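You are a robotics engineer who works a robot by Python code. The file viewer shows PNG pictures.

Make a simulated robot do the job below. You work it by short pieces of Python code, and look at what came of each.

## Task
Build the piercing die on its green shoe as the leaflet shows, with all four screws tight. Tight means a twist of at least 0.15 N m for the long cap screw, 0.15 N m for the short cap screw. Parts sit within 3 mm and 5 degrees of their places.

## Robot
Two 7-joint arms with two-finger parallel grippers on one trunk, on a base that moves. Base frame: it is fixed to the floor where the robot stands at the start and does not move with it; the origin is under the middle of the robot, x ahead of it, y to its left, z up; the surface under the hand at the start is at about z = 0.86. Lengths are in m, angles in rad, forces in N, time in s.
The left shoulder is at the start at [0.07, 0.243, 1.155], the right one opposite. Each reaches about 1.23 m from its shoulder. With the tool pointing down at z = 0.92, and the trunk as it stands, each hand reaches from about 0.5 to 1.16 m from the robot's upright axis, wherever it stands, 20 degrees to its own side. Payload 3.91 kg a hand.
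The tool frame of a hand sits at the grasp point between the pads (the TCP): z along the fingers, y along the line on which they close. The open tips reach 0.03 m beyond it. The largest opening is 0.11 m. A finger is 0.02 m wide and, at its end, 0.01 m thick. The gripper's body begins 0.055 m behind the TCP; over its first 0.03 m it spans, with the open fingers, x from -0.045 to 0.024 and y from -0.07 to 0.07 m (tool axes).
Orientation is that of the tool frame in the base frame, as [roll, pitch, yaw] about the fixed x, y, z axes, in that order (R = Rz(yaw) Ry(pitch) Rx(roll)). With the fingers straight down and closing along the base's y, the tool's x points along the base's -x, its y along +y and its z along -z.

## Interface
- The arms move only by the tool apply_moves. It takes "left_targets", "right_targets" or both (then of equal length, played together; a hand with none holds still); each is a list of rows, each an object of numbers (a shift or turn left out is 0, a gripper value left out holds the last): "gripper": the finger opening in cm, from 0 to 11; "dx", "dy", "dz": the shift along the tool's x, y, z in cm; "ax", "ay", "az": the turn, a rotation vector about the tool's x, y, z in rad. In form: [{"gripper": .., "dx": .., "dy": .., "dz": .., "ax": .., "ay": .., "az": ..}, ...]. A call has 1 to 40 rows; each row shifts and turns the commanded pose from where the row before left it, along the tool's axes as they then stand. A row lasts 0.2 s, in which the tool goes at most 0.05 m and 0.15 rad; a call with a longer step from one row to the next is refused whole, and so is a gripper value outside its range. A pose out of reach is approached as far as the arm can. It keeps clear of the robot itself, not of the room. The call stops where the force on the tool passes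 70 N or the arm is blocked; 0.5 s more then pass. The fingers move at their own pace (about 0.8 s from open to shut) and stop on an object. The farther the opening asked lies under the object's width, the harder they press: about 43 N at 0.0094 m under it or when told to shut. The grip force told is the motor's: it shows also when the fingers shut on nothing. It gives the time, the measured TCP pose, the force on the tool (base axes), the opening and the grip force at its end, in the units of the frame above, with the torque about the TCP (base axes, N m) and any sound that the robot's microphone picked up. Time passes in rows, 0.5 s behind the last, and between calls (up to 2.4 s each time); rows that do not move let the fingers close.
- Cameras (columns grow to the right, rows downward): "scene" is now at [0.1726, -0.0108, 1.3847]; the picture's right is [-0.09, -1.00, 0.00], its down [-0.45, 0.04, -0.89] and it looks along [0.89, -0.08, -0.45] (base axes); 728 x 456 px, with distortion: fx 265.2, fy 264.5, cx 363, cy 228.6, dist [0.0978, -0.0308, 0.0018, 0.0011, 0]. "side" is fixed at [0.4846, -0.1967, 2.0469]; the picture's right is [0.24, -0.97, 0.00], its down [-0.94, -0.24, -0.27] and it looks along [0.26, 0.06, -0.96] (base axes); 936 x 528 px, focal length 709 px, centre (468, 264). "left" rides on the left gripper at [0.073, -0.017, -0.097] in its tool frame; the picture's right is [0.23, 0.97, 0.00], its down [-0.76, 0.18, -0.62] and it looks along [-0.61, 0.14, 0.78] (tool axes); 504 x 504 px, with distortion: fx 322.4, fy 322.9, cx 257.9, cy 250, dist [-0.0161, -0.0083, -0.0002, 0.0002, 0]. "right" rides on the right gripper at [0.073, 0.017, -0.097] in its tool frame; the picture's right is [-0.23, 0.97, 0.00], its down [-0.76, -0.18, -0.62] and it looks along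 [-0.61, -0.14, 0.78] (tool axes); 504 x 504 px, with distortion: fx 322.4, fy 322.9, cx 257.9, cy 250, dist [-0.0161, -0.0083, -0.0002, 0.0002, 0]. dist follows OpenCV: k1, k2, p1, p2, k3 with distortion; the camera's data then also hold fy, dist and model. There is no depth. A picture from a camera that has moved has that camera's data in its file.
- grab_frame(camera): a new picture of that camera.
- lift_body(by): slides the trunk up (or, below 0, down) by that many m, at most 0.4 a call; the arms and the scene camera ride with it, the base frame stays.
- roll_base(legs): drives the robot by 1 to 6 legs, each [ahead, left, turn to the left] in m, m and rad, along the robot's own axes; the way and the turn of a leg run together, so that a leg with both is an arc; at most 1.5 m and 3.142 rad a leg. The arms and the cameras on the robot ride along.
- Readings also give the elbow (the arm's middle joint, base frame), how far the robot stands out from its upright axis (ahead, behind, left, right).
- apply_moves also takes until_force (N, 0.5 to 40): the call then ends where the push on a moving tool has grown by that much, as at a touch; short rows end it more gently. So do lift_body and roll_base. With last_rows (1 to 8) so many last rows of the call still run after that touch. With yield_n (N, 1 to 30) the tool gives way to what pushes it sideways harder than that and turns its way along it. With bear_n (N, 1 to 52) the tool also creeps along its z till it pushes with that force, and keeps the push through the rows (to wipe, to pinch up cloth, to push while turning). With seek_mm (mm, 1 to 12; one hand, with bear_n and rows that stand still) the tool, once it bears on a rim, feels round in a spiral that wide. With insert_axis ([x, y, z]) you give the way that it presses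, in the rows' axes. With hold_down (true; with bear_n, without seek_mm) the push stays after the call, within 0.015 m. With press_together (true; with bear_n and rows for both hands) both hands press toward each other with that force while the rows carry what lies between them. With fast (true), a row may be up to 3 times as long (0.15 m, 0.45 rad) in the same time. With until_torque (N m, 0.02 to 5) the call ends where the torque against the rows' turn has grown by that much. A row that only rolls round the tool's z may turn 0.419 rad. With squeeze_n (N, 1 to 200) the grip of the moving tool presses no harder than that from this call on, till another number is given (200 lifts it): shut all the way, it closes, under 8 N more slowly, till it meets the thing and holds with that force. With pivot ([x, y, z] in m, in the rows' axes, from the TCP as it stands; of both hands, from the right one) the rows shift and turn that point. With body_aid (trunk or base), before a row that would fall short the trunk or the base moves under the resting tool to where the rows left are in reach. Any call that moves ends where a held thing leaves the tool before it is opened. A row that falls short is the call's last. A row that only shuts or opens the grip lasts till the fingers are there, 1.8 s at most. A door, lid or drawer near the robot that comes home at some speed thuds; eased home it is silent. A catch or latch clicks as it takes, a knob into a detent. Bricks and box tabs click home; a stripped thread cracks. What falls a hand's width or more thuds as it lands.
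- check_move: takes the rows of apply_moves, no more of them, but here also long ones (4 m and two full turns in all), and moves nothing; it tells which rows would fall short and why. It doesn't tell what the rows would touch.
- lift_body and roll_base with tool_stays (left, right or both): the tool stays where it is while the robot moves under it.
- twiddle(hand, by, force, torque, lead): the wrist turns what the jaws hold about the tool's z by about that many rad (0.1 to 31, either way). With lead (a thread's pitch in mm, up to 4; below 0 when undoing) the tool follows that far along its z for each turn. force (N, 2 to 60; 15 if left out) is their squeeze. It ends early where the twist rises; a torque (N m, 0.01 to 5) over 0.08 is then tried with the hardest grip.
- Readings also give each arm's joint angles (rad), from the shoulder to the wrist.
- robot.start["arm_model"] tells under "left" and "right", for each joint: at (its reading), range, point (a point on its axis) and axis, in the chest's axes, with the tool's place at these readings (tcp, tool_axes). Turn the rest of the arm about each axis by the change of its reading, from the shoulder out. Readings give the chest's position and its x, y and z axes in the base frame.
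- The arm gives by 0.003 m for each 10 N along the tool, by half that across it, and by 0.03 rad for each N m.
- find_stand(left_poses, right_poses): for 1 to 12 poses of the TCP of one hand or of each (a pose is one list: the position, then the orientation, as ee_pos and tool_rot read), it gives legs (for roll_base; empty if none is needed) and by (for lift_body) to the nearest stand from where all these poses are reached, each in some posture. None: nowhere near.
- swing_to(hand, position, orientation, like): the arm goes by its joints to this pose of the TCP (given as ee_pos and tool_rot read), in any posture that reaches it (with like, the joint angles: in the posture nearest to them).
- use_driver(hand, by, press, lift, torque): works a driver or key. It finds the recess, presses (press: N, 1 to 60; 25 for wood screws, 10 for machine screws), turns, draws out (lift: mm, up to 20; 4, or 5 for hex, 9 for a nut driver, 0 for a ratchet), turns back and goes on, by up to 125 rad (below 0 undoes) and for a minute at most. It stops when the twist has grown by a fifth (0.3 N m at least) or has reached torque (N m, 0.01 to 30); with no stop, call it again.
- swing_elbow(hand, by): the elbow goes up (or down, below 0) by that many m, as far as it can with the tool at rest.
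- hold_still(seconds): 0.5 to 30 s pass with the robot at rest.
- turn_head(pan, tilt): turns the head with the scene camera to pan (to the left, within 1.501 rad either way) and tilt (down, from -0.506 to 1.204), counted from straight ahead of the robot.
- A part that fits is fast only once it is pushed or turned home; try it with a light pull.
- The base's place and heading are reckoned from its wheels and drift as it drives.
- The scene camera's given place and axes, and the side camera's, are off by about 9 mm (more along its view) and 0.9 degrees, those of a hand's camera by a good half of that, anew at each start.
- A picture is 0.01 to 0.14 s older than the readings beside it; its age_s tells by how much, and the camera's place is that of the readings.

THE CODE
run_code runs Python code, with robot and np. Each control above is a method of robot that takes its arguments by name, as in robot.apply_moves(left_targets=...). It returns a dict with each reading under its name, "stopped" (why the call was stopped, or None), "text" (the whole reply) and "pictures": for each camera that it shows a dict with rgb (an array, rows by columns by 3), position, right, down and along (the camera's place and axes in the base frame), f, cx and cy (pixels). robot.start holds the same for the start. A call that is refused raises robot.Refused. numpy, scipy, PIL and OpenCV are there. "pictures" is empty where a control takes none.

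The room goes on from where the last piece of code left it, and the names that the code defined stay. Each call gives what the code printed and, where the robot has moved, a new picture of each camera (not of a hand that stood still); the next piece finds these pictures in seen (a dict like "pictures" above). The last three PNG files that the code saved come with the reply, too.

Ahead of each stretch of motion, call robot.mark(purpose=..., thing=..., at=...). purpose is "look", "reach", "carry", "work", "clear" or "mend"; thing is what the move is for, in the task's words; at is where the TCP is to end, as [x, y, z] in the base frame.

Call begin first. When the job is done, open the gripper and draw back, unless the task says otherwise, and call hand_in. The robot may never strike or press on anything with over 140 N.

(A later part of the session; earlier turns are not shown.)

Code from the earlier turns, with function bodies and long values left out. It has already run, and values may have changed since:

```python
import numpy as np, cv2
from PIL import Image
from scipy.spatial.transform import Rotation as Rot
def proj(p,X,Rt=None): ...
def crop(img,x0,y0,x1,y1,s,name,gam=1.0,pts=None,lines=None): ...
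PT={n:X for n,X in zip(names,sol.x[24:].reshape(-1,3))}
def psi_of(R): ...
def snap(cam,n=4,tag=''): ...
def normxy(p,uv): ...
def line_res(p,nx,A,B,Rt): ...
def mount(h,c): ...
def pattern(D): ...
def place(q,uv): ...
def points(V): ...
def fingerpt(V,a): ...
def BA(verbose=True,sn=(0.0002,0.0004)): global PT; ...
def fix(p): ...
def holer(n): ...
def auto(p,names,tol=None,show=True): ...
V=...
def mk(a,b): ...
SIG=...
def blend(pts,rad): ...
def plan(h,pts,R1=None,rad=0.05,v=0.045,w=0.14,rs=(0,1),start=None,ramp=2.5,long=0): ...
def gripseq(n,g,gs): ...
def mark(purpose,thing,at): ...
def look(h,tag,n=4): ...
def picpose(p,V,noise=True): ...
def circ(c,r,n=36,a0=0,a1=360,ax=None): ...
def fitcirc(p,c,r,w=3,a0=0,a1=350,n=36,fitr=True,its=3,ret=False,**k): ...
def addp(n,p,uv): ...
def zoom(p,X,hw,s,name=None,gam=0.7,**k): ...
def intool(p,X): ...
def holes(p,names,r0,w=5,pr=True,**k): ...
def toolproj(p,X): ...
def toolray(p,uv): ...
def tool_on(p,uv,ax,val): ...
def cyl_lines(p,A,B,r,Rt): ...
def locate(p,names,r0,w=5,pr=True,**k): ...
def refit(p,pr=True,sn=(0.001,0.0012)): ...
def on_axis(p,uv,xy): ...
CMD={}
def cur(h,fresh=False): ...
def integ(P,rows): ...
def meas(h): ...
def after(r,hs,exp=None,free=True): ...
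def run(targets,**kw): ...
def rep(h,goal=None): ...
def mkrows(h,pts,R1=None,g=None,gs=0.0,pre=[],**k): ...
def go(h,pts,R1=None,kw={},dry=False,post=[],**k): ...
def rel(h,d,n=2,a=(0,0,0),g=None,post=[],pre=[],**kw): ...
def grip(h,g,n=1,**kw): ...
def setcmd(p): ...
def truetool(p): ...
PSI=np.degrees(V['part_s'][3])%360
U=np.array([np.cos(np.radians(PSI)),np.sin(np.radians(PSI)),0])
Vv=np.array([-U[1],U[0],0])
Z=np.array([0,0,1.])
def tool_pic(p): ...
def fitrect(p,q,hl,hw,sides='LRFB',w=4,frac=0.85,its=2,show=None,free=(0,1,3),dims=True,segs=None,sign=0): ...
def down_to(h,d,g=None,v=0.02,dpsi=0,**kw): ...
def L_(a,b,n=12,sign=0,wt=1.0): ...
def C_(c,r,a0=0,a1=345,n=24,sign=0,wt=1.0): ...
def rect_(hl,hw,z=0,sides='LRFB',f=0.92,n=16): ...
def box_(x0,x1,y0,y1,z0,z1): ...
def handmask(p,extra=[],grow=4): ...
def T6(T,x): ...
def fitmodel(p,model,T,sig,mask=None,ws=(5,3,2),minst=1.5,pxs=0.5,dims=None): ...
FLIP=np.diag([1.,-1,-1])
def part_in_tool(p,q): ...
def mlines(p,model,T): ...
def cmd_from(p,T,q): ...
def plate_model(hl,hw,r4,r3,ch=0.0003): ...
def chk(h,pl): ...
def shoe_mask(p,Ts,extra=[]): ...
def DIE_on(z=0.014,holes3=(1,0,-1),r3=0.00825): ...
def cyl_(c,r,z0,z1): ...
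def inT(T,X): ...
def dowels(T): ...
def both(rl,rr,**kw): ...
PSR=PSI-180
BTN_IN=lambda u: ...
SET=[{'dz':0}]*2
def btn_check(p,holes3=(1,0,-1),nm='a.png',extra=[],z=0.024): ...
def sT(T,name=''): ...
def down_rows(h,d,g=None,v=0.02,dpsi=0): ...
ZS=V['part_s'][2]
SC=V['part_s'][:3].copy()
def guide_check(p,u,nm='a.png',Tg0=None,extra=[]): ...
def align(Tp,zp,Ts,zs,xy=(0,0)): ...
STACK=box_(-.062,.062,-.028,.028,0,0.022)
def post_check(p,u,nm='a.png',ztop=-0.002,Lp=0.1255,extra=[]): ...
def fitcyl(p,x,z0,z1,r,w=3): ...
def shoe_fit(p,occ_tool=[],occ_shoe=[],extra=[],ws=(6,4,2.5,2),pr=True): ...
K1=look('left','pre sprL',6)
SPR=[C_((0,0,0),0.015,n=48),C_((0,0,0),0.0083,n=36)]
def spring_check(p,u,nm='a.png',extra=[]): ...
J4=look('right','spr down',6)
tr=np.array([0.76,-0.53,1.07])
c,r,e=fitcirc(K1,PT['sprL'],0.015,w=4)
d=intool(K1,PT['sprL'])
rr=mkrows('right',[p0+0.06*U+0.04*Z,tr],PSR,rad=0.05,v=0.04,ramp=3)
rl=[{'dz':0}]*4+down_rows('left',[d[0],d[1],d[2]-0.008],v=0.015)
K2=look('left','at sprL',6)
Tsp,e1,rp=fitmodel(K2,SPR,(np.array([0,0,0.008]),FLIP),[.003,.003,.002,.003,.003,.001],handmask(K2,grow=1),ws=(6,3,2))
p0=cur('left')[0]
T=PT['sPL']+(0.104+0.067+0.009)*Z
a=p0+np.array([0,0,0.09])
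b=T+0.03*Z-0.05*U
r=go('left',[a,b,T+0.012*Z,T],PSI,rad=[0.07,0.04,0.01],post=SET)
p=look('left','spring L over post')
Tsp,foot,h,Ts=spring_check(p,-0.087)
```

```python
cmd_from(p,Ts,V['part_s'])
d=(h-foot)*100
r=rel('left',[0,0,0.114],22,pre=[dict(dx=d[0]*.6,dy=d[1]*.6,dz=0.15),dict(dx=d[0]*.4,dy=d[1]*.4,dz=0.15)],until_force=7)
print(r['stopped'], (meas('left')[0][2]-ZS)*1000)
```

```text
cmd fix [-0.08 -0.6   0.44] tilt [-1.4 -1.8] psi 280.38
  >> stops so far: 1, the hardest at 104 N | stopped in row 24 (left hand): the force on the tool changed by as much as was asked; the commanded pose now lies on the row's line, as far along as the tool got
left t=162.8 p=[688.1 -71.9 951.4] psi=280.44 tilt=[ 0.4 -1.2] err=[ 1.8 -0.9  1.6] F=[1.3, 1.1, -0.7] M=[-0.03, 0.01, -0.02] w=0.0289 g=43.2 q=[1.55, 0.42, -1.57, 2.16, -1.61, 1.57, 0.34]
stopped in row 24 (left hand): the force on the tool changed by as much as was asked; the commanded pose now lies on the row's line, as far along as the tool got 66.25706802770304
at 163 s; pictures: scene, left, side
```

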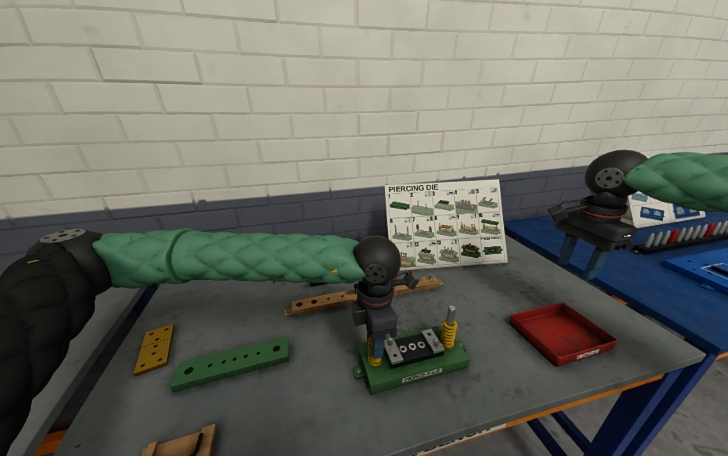

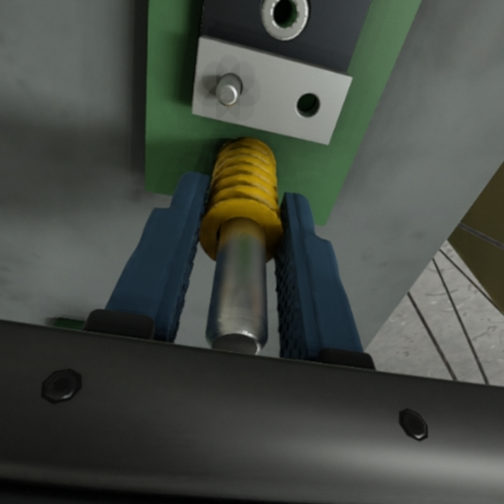

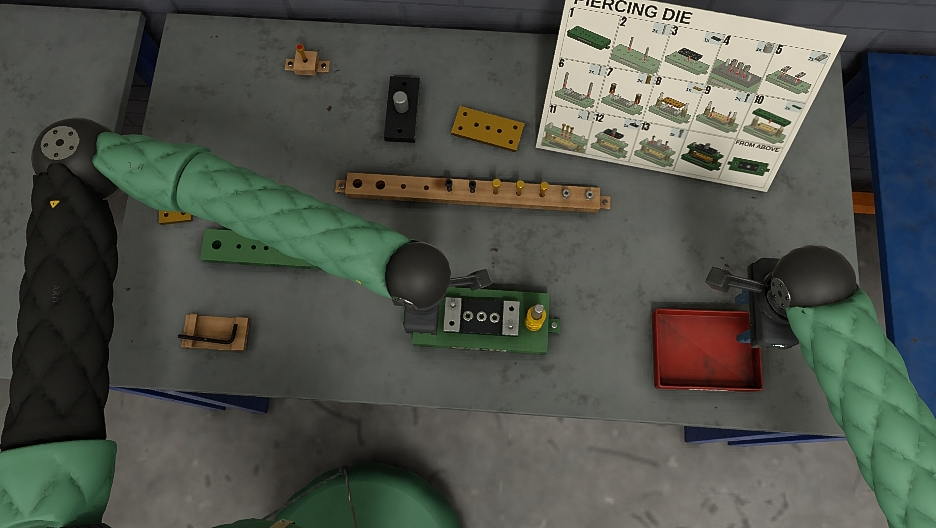

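```python
p0=cur('left')[0]; q=V['part_p']; print(q,np.degrees(q[3]))
psp=np.degrees(q[3])%360
T=np.array([q[0],q[1],q[2]+0.022+0.035])
mark('clear','left spring',p0+0.09*Z)
grip('left',4.6)
mark('reach','stripper plate',T-0.035*Z)
a=np.array([p0[0],p0[1],1.065]); b=np.array([T[0]-0.01,T[1]+0.01,1.03])
r=go('left',[a,b,T],psp,rad=[0.04,0.08],g=7.2,gs=0.4,rs=(0.25,0.85),post=SET)
p=look('left','over stripper')
STRIP=plate_model(0.062,0.028,0.0042,0.0042)
T0=part_in_tool(p,q); sT(T0,'prior')
Tp,e,rp=fitmodel(p,STRIP,T0,[.003,.003,.002,.002,.002,.02],handmask(p,grow=2),ws=(7,4,2.5,2)); sT(Tp,'stripper'); print(rp)
crop(p['rgb'],100,0,420,340,3,'a.png',0.8,pts=e);
```

```text
[ 1.0524 -0.083   0.8677 -1.6164] -92.61438625640942
  >> left_mean force: [-0.1, 0.0, -0.42] | right_mean force: [0.06, 0.08, -0.16] | stops so far: 1, the hardest at 104 N
left t=163.3 p=[688.3 -71.8 951.1] psi=280.44 tilt=[-0.6 -0.3] err=[ 2.  -0.8 -0.3] F=[-0.3, 0.1, 0.5] M=[-0.01, 0.0, -0.02] w=0.0461 g=0.0 q=[1.55, 0.42, -1.57, 2.16, -1.6, 1.57, 0.34]
  !! off by [-2.1 -1.   3.8]
  >> left_mean force: [0.0, 0.0, -0.15] | right_mean force: [0.1, -0.31, 0.14] | stops so far: 1, the hardest at 104 N
left t=166.9 p=[1050.3  -84.   928.5] psi=267.38 tilt=[0.6 3. ] err=[-2.1 -1.   3.8] F=[-0.2, -1.1, 0.6] M=[-0.02, -0.01, -0.02] w=0.0716 g=0.1 q=[1.53, 0.23, -1.56, 1.25, -1.62, 1.56, -0.59]
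prior t [-0.93 -2.05 60.81] rot(mrad) [-0.5  3.  -0.1]
stripper t [-0.42 -2.39 59.42] rot(mrad) [0.  8.6 1.6]
[(0, 16, 0.18), (1, 15, -0.09), (2, 28, -0.07), (3, 28, -0.4), (4, 24, 0.65), (5, 24, 0.56), (6, 24, 0.45), (7, 24, 0.5), (8, 24, 0.26), (9, 24, 0.13), (10, 24, 0.24)]
at 167 s; pictures: scene, left, side, a.png
```

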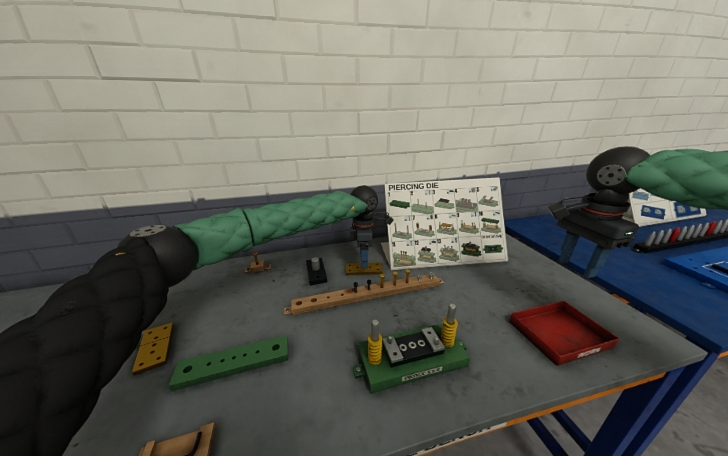

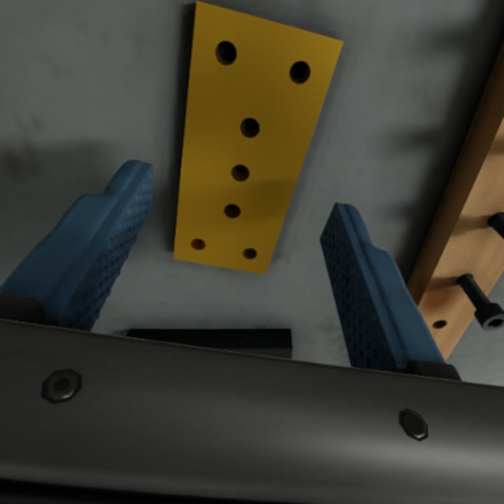

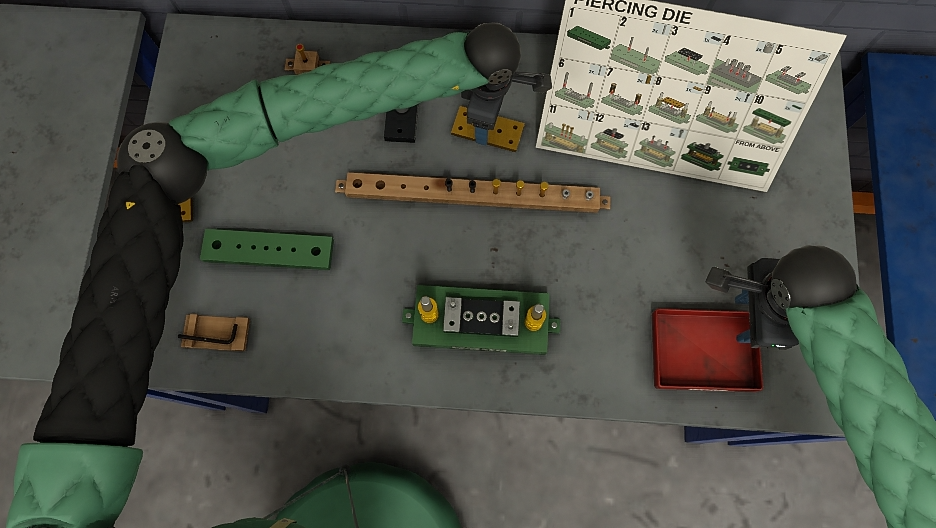

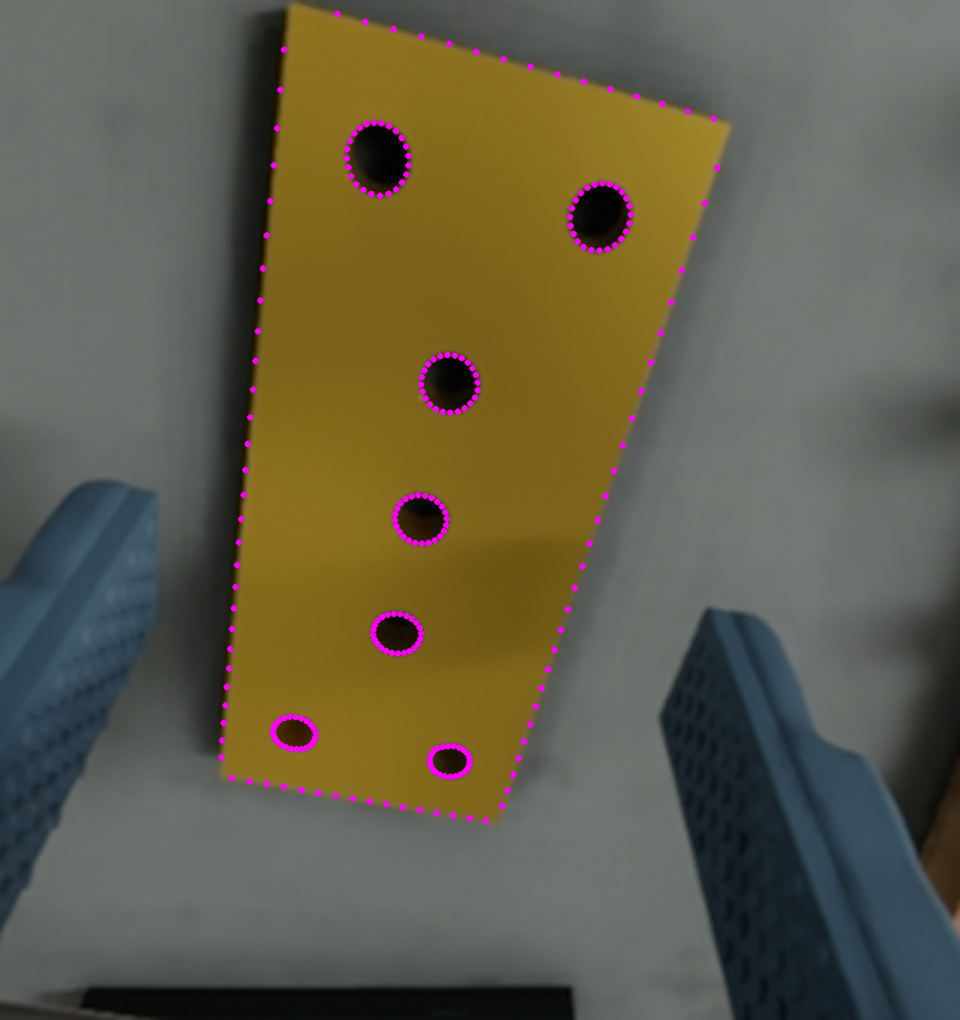

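```python
for r4,r3 in[(0.0039,0.0041),(0.0044,0.0043),(0.0045,0.0043)]:
    m=plate_model(0.062,0.028,r4,r3)
    Tq,e,rp=fitmodel(p,m,Tp,[.003,.003,.002,.003,.003,.02],handmask(p,grow=2),ws=(3,2.5,2)); sT(Tq,'stripper'); print(r4,r3,rp)
s=fix(snap('side',3)); sc=fix(snap('scene',3))
t,R=truetool(p)
cam=t+R@np.array([0.073,-0.017,-0.097])
A=np.array([1.039,-0.179,0.857]); B=np.array([1.058,-0.599,0.857]); e1=(B-A)/np.linalg.norm(B-A); back=np.cross(Z,e1); upv=np.cos(np.radians(29))*Z+np.sin(np.radians(29))*back; nrm=np.cross(e1,upv)
print(back,upv,nrm,'cam',cam,'dist to plane',(cam-A)@nrm,'along',(cam-A)@e1, 'after', (cam-0.038*Z-A)@nrm)
a=zoom(s,cam,70,6,None,0.7,pts=proj(s,cam),lines=[proj(s,np.array([A,A+0.3*upv]))]); b=zoom(sc,cam,70,6,None,0.7,pts=proj(sc,cam),lines=[proj(sc,np.array([A,A+0.3*upv]))])
Image.fromarray(np.hstack([a,b])).save('a.png')
```

```text
stripper t [-0.4  -2.38 59.2 ] rot(mrad) [ 1.3 14.6  1.4]
0.0039 0.0041 [(0, 16, 0.05), (1, 15, -0.11), (2, 28, -0.01), (3, 28, -0.32), (4, 24, -0.11), (5, 24, -0.05), (6, 24, -0.01), (7, 24, 0.03), (8, 24, -0.09), (9, 24, -0.14), (10, 24, -0.01)]
stripper t [-0.36 -2.43 59.17] rot(mrad) [ 1.1 13.8  1.8]
0.0044 0.0043 [(0, 16, 0.07), (1, 14, 0.01), (2, 28, -0.06), (3, 28, -0.21), (4, 24, 1.04), (5, 24, 1.01), (6, 24, 0.7), (7, 24, 0.69), (8, 24, 0.4), (9, 24, 0.26), (10, 24, 0.39)]
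stripper t [-0.35 -2.43 59.16] rot(mrad) [ 1.  13.6  1.8]
0.0045 0.0043 [(0, 16, 0.07), (1, 14, 0.03), (2, 28, -0.07), (3, 28, -0.2), (4, 24, 1.19), (5, 24, 1.16), (6, 24, 0.82), (7, 24, 0.82), (8, 24, 0.4), (9, 24, 0.26), (10, 24, 0.4)]
[ 0.999   0.0452 -0.    ] [0.4843 0.0219 0.8746] [-0.8737 -0.0395  0.4848] cam [ 1.0639 -0.158   1.0253] dist to plane 0.05900763862036769 along -0.01985326710213688 after 0.040584873051006866
at 167 s; pictures: a.png
```

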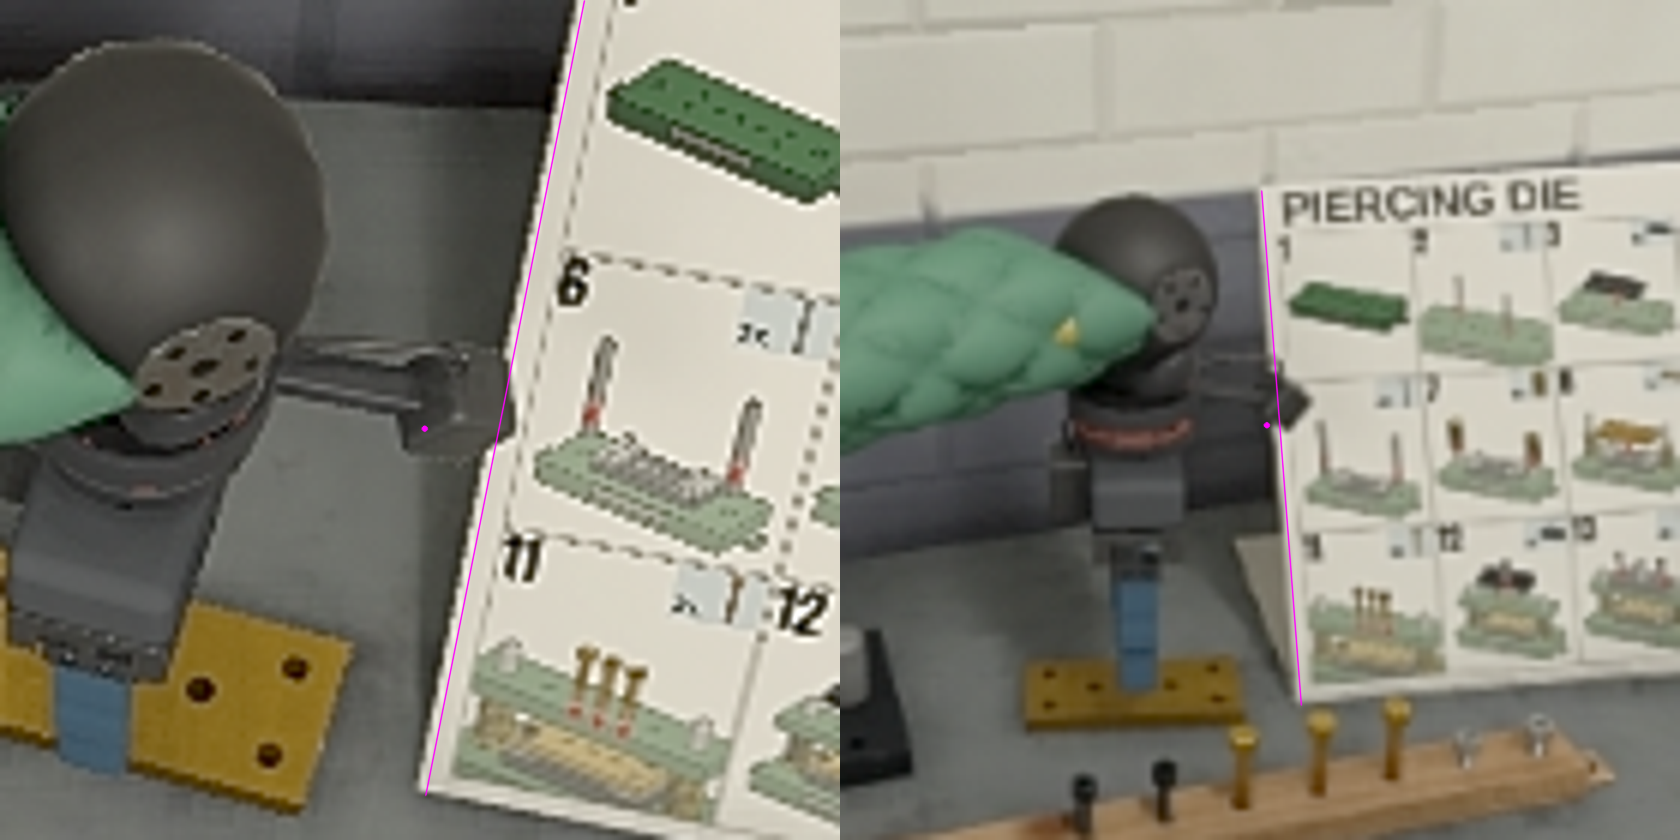

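```python
STRIP=plate_model(0.062,0.028,0.0039,0.0041)
r=down_to('left',[-0.0004,-0.0024,0.0362],g=0,until_force=15)
p=look('left','stripper gripped')
Tp,e,rp=fitmodel(p,STRIP,(np.array([0,0,0.023]),FLIP),[.003,.003,.002,.01,.01,.02],handmask(p,grow=2),ws=(7,4,2.5,2)); sT(Tp,'stripper'); print(rp)
crop(p['rgb'],100,0,420,340,3,'a.png',0.8,pts=e);
```

```text
>> left_mean force: [-0.24, -0.22, -0.15] | right_mean force: [0.09, 0.01, 0.09] | stops so far: 1, the hardest at 104 N
left t=169.7 p=[1054.4  -82.2  890. ] psi=267.26 tilt=[-0.5 -0.1] err=[ 1.6  1.5 -2.3] F=[0.5, 0.5, 0.3] M=[-0.18, 0.06, 0.02] w=0.0561 g=42.6 q=[1.49, 0.22, -1.57, 1.23, -1.64, 1.52, -0.6]
stripper t [ 0.18 -0.   21.9 ] rot(mrad) [ 4.4 10.6  0.8]
[(0, 16, 0.02), (1, 15, -0.09), (2, 21, -0.0), (3, 21, -0.34), (4, 24, -0.28), (5, 24, -0.24), (6, 24, -0.17), (7, 24, -0.06), (8, 24, -0.32), (9, 24, -0.27), (10, 24, -0.2)]
at 170 s; pictures: scene, left, side, a.png
```

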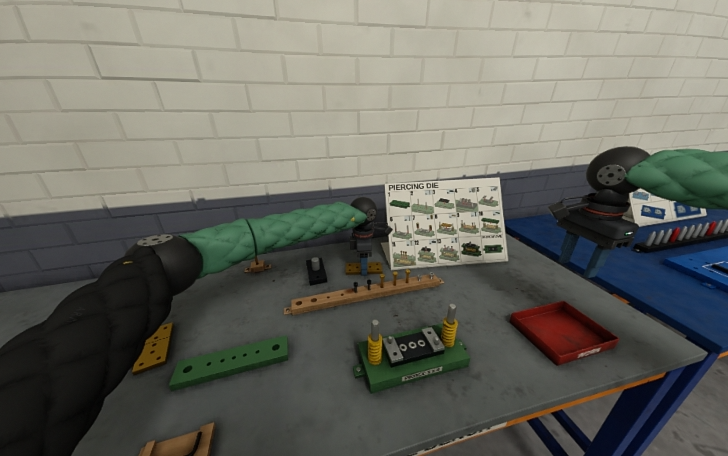

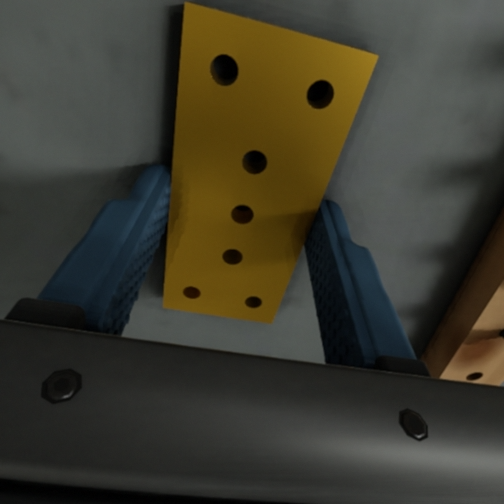

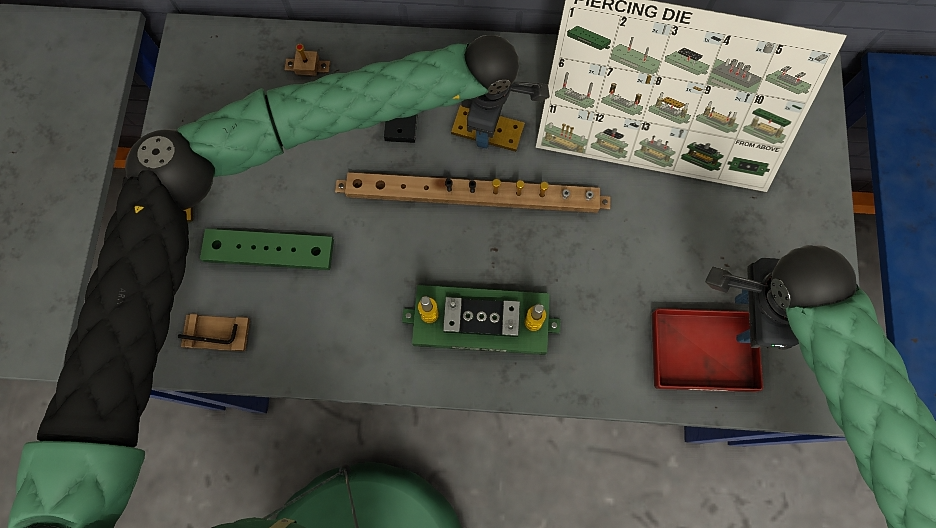

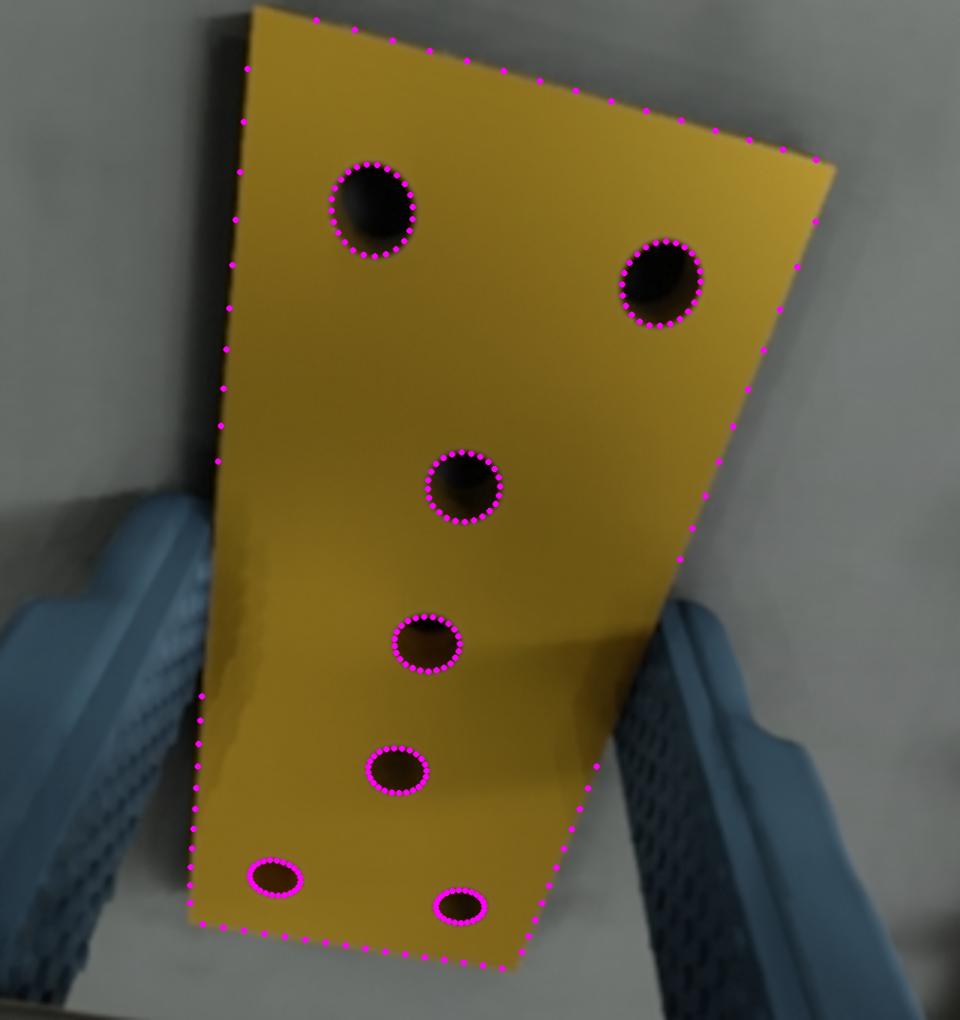

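```python
p0=cur('left')[0]; SCz=np.array([SC[0],SC[1],ZS])
T=SCz+(0.0355+0.007+0.032)*Z
mark('carry','stripper plate',SCz+0.054*Z)
a=p0+np.array([-0.005,0,0.11]); b=SCz+0.11*Vv; b[2]=1.0; c=SCz.copy(); c[2]=0.995
r=go('left',[a,b,c,T],PSI,rad=[0.06,0.05,0.025],rs=(0.15,0.6),post=SET)
p=look('left','stripper over dowels')
Tp,e,rp=fitmodel(p,STRIP,Tp,[.003,.003,.002,.01,.01,.02],handmask(p,grow=2),ws=(5,3,2)); sT(Tp,'stripper'); print(rp)
crop(p['rgb'],60,0,460,360,3,'a.png',0.8,pts=e);
```

```text
>> left_mean force: [-0.42, -0.07, -5.52] | right_mean force: [0.28, -0.22, -0.09] | stops so far: 1, the hardest at 104 N
left t=172.9 p=[ 702.  -156.5  956.2] psi=280.45 tilt=[4.  1.8] err=[ 0.   0.5 -3.4] F=[-0.3, -0.2, -6.1] M=[0.03, -0.02, 0.03] w=0.0561 g=42.8 q=[1.56, 0.26, -1.56, 2.02, -1.59, 1.58, 0.36]
stripper t [ 0.34  0.05 21.77] rot(mrad) [ 1.3 10.6  0.3]
[(0, 16, 0.03), (1, 15, -0.72), (2, 21, -0.07), (3, 20, -0.16), (4, 24, -0.51), (5, 24, -0.33), (6, 24, -0.03), (7, 24, 0.05), (8, 24, -0.25), (9, 24, -0.28), (10, 24, -0.17)]
at 173 s; pictures: scene, left, side, a.png
```

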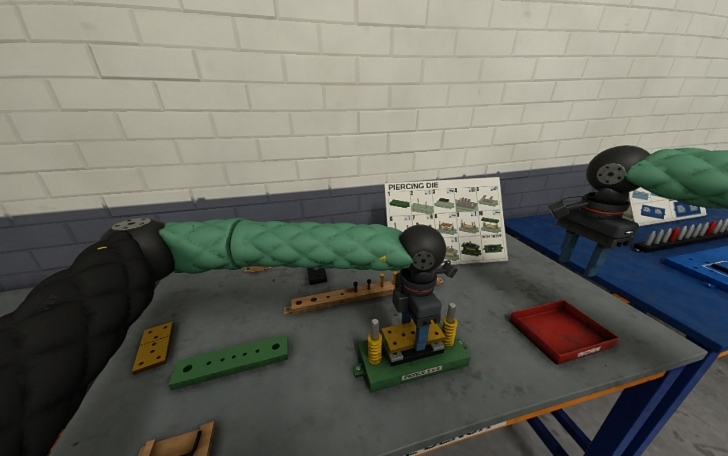

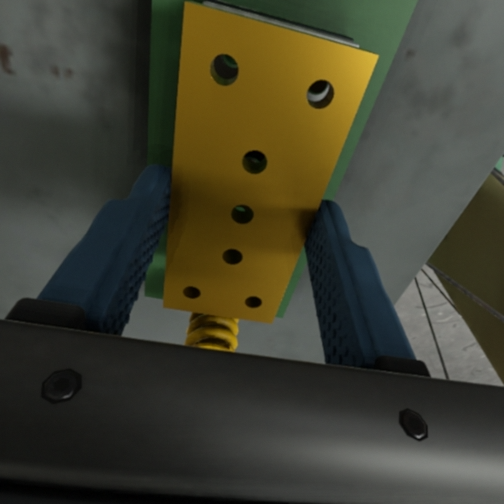

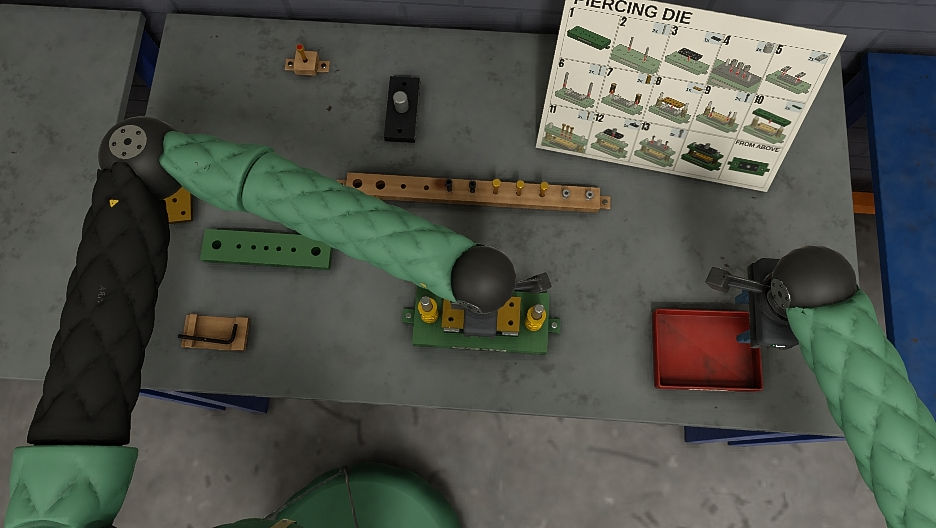

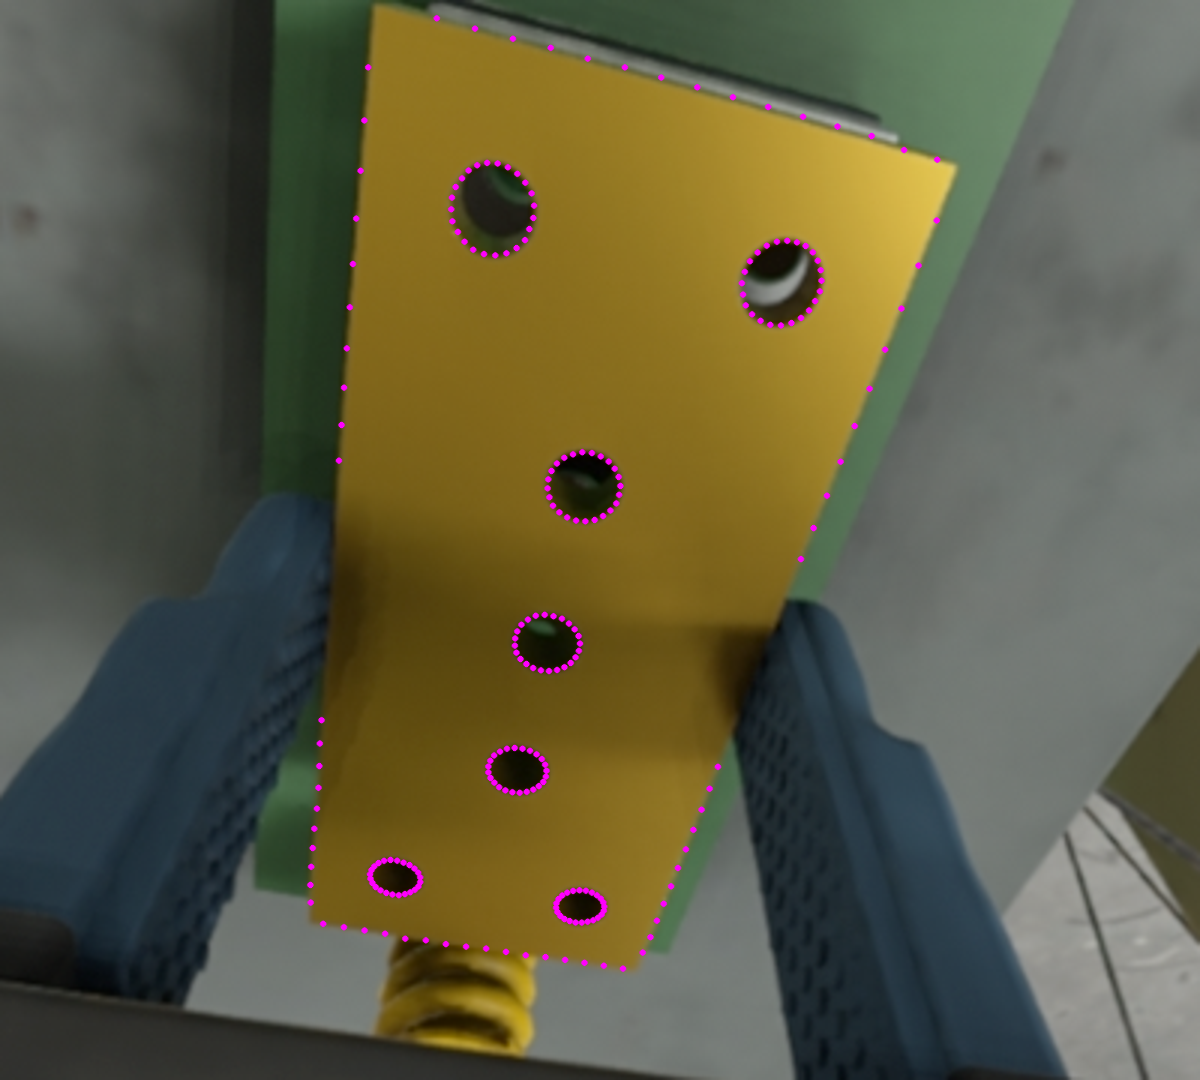

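```python
occ=[inT(Tp,box_(-.062,.062,-.028,.028,0,-.010))]
Ts,e3=shoe_fit(p,occ,[STACK,cyl_((0.087,0),0.016,0,0.06),cyl_((-0.087,0),0.016,0,0.06)])
d,rz=align(Tp,-0.010,Ts,0.0355)
L=[toolproj(p,inT(Ts,circ([0.048,-0.015,0.0355],0.0030))),toolproj(p,inT(Ts,circ([0.048,-0.015,0.0345],0.0038))),toolproj(p,inT(Ts,circ([0.048,0.015,0.022],0.004))),toolproj(p,inT(Tp,circ([0.048,-0.015,-0.010],0.004))),toolproj(p,inT(Tp,circ([0.048,0.015,-0.010],0.004))),toolproj(p,inT(Ts,np.array([[.062,-.028,.022],[.062,.028,.022]]))),toolproj(p,inT(Ts,np.array([[.062,-.028,0],[.062,.028,0]])))]
a=crop(p['rgb'],190,0,380,120,7,None,0.6,lines=L); b=crop(p['rgb'],190,0,380,120,7,None,0.6)
Image.fromarray(np.vstack([a,b])).save('a.png'); crop(p['rgb'],60,0,460,360,3,'b.png',0.8,pts=e3);
print(V['dim'],STACK.max(0))
```

```text
prior t [ 0.62  0.53 70.97] rot(mrad) [-4.3  1.1  3.2]
shoe t [ 0.53  0.99 71.13] rot(mrad) [-4.3  1.4  4.1]
[(0, 2, -0.0), (2, 17, 0.03), (3, 8, -0.02)]
shift [0.03 0.8  3.86] turn [-5.6 -9.3  3.9]
[0.048 0.015 0.022 0.087] [0.062 0.028 0.022]
at 173 s; pictures: a.png, b.png
```

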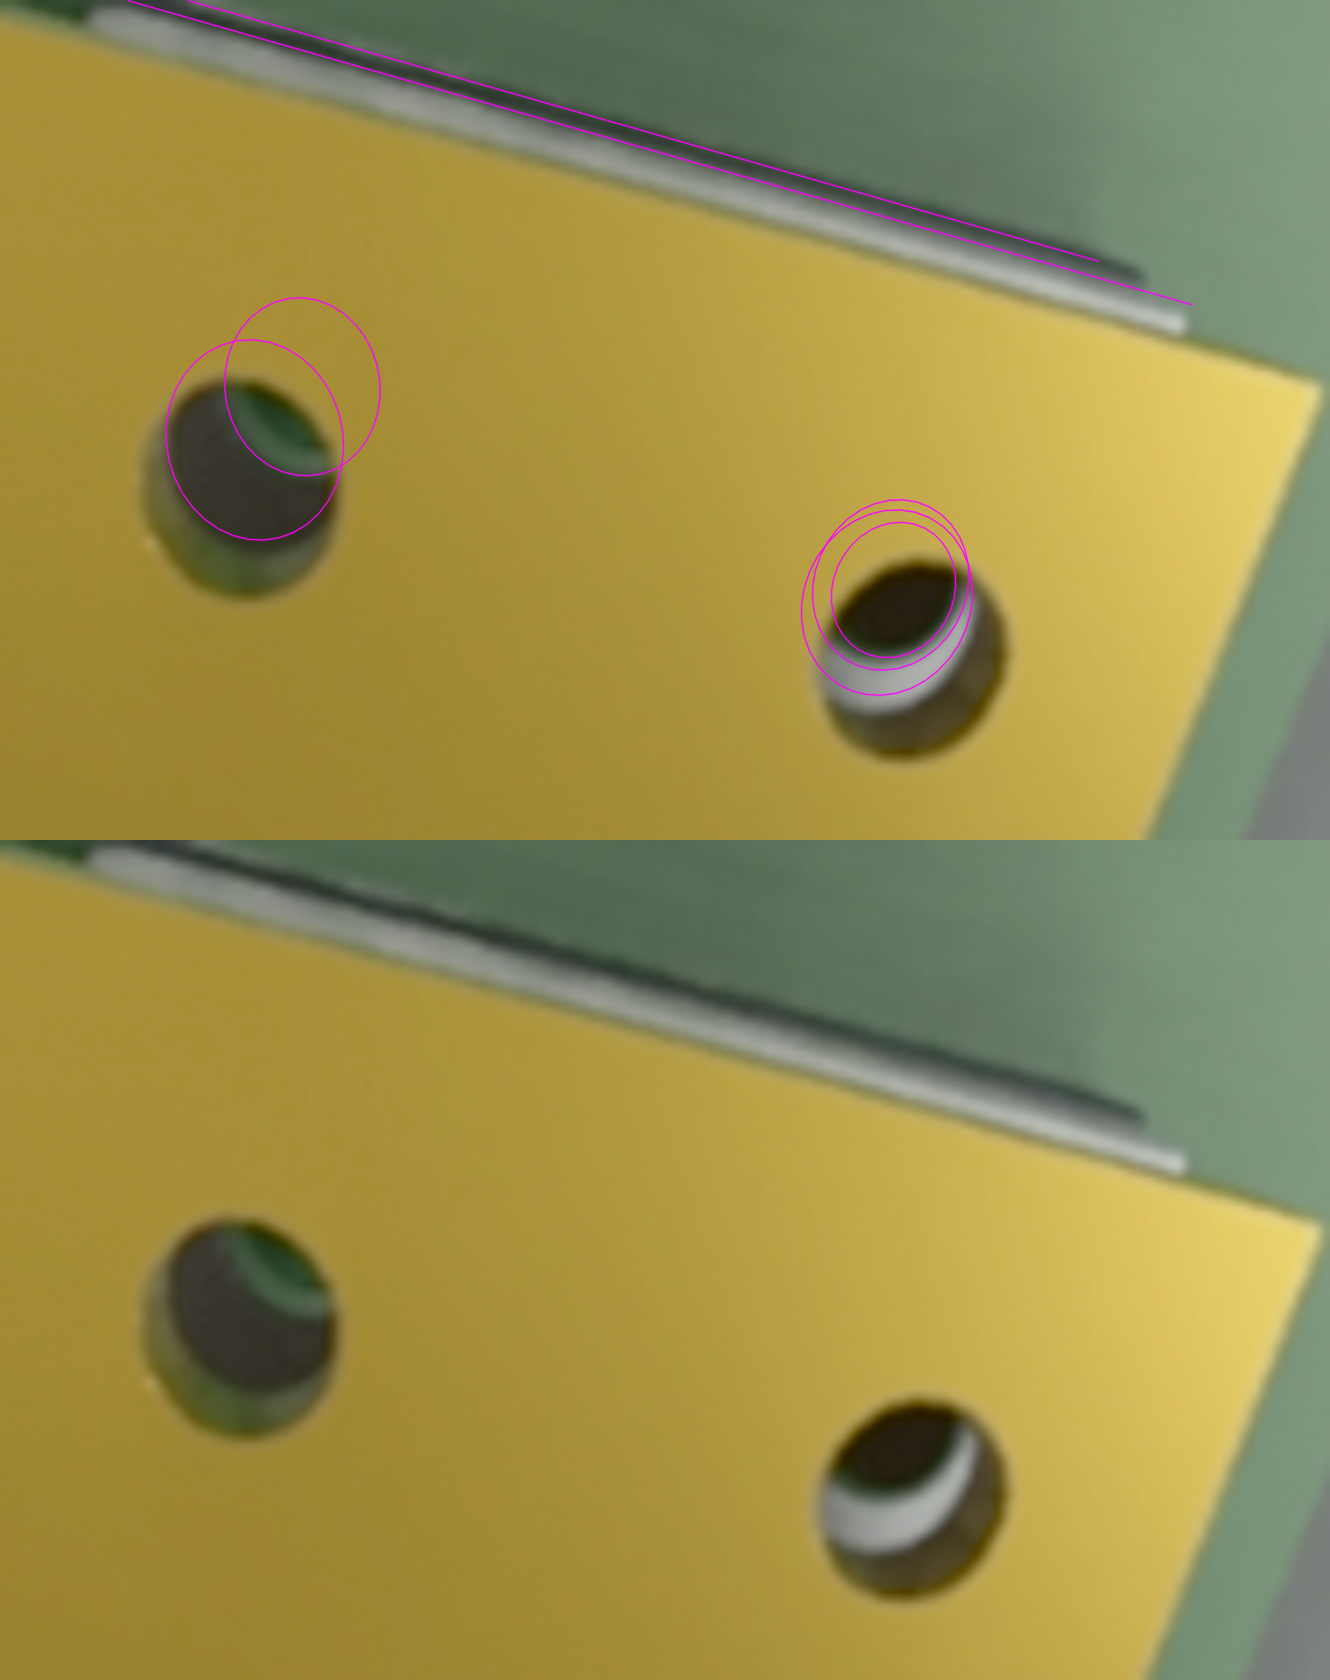

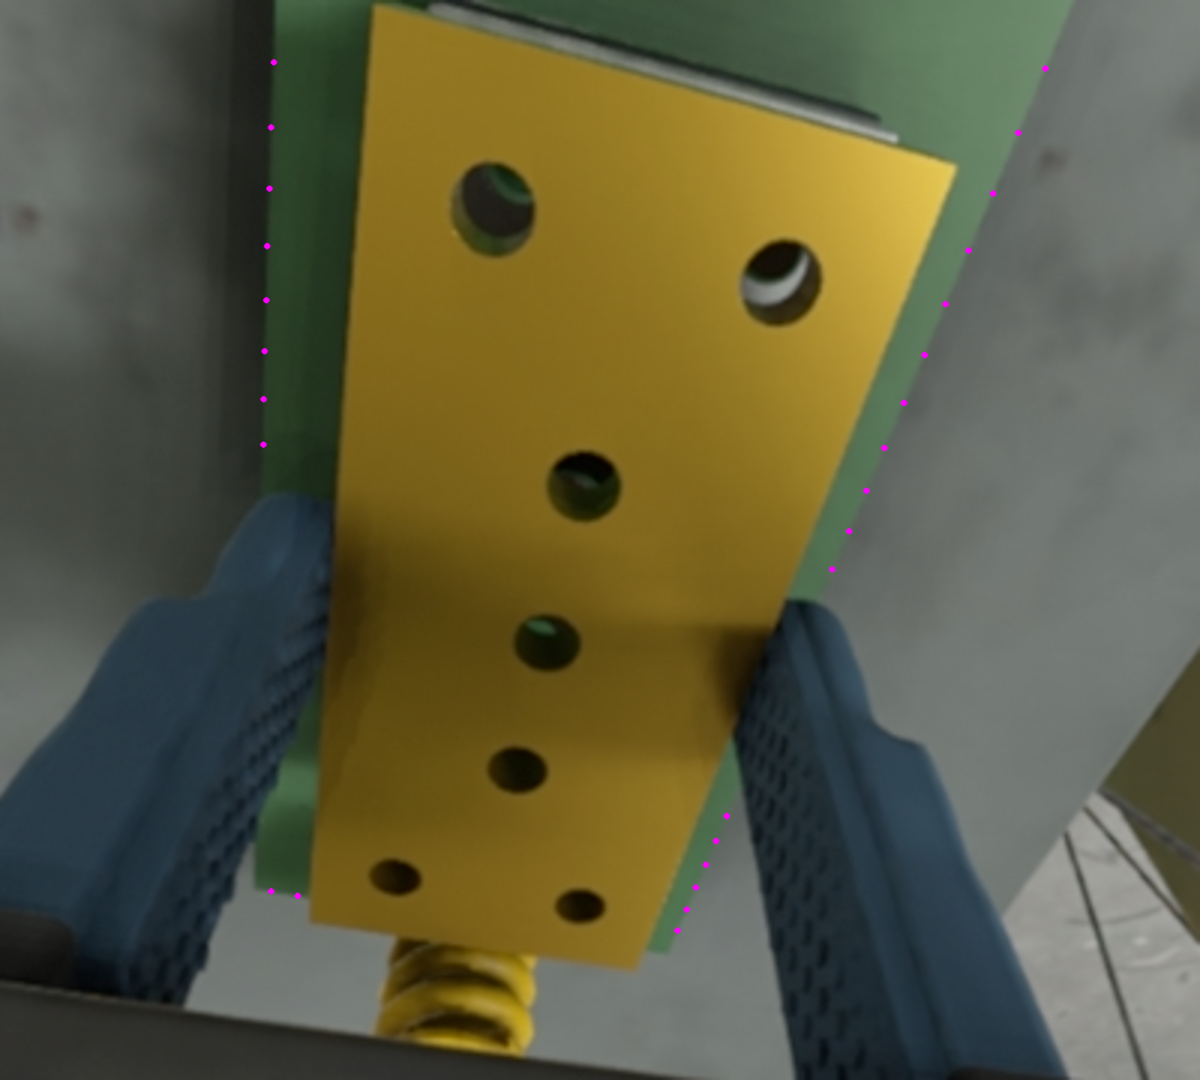

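```python
cmd_from(p,Ts,V['part_s'])
r=rel('left',[0,0,0.019],8,pre=[dict(dx=0.012,dy=0.045,dz=0.04,ax=-0.002,ay=-0.0025,az=0.002),dict(dx=0.006,dy=0.025,dz=0.06,ax=-0.002,ay=-0.0025,az=0.0019)],until_force=11)
print(r['stopped'], (meas('left')[0][2]-ZS)*1000)
```

```text
cmd fix [ 0.52  0.52 -3.28] tilt [4.  2.1] psi 280.51
  >> stops so far: 1, the hardest at 104 N | stopped in row 9 (left hand): the force on the tool changed by as much as was asked; the commanded pose now lies on the row's line, as far along as the tool got
left t=175.1 p=[ 703.1 -156.9  949.2] psi=280.18 tilt=[-7.7 -6.9] err=[ 1.4 -0.2 12.8] F=[0.5, 0.2, -4.0] M=[-0.09, 0.01, 0.02] w=0.0561 g=43.3 q=[1.54, 0.26, -1.56, 2.01, -1.6, 1.57, 0.36]
stopped in row 9 (left hand): the force on the tool changed by as much as was asked; the commanded pose now lies on the row's line, as far along as the tool got 64.0095794733545
at 175 s; pictures: scene, left, side
```

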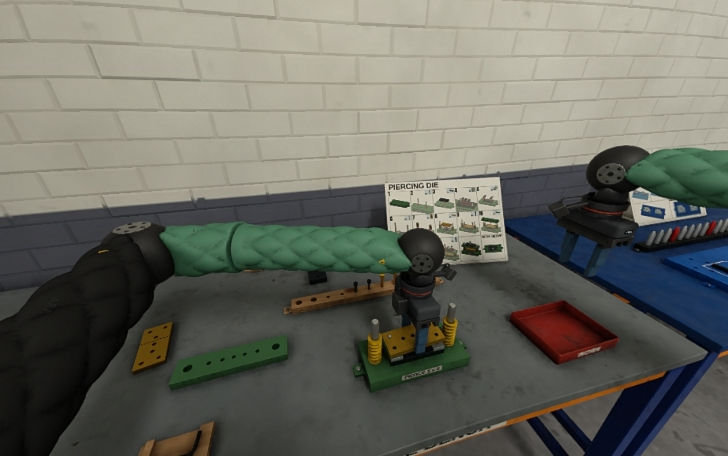

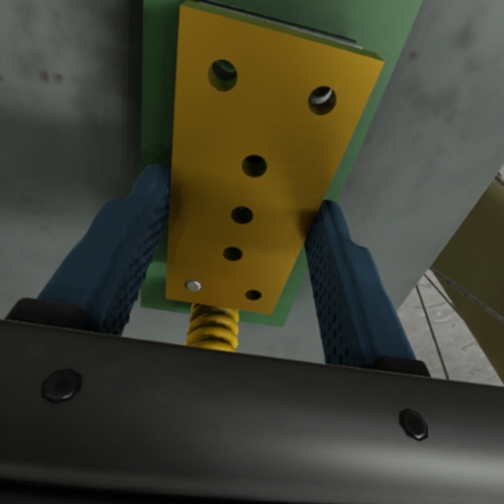

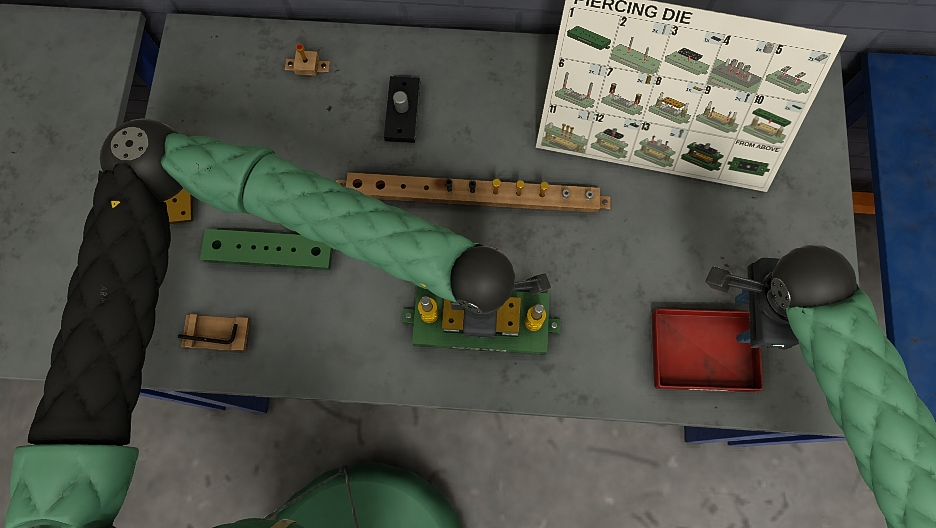

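```python
p=look('left','stripper cocked')
T1=(Tp[0],Rot.from_rotvec([0,0.11,0]).as_matrix()@FLIP)
Tq,e,rp=fitmodel(p,STRIP,T1,[.003,.003,.003,.01,.06,.02],handmask(p,grow=2),ws=(7,5,3,2)); sT(Tq,'stripper'); print(rp)
occ=[inT(Tq,box_(-.062,.062,-.028,.028,0,-.010))]
Ts,e3=shoe_fit(p,occ,[STACK,cyl_((0.087,0),0.016,0,0.06),cyl_((-0.087,0),0.016,0,0.06)],ws=(7,5,3,2))
def inS(Ts,X): return (X-Ts[0])@Ts[1]
for nm,xy in(('FR',(0.048,-0.015)),('BL',(-0.048,0.015))):
    print(nm,'bottom',np.round(inS(Ts,inT(Tq,np.array([*xy,-0.010])))*1000,2),'top',np.round(inS(Ts,inT(Tq,np.array([*xy,0])))*1000,2))
print('corner L bottom',np.round(inS(Ts,inT(Tq,np.array([-.062,0,-0.010])))*1000,2))
L=[toolproj(p,inT(Ts,circ([0.048,-0.015,0.0355],0.0030))),toolproj(p,inT(Ts,circ([-0.048,0.015,0.0355],0.0030))),toolproj(p,inT(Tq,circ([0.048,-0.015,-0.010],0.004)))]
a=crop(p['rgb'],130,0,400,340,3,None,0.7,pts=np.vstack([e,e3])); b=crop(p['rgb'],295,70,346,121,10,None,0.6,lines=L); c=crop(p['rgb'],168,260,219,311,10,None,0.6,lines=L); b2=crop(p['rgb'],295,70,346,121,10,None,0.6); c2=crop(p['rgb'],168,260,219,311,10,None,0.6)
Image.fromarray(np.hstack([a,np.vstack([b,c]),np.vstack([b2,c2])])).save('a.png')
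```

```text
stripper t [-0.18  0.05 21.85] rot(mrad) [  5.3 108.1   0.5]
[(0, 16, -0.12), (1, 16, -0.0), (2, 21, -0.15), (3, 21, -0.14), (4, 24, -0.58), (5, 24, -0.5), (6, 24, 0.15), (7, 24, 0.07), (8, 24, -0.22), (9, 24, -0.21), (10, 24, -0.03)]
prior t [-0.39  0.66 63.93] rot(mrad) [ 8.8 -5.4 -1.6]
shoe t [ 0.29  0.37 62.88] rot(mrad) [ 8.6 -4.7  0.2]
[(0, 9, -0.02), (2, 17, -0.02), (3, 8, 0.01)]
FR bottom [ 48.16 -14.35  36.55] top [ 47.03 -14.32  46.48]
BL bottom [-47.23  15.62  25.64] top [-48.36  15.65  35.57]
corner L bottom [-61.14   0.61  24.11]
at 175 s; pictures: a.png
```

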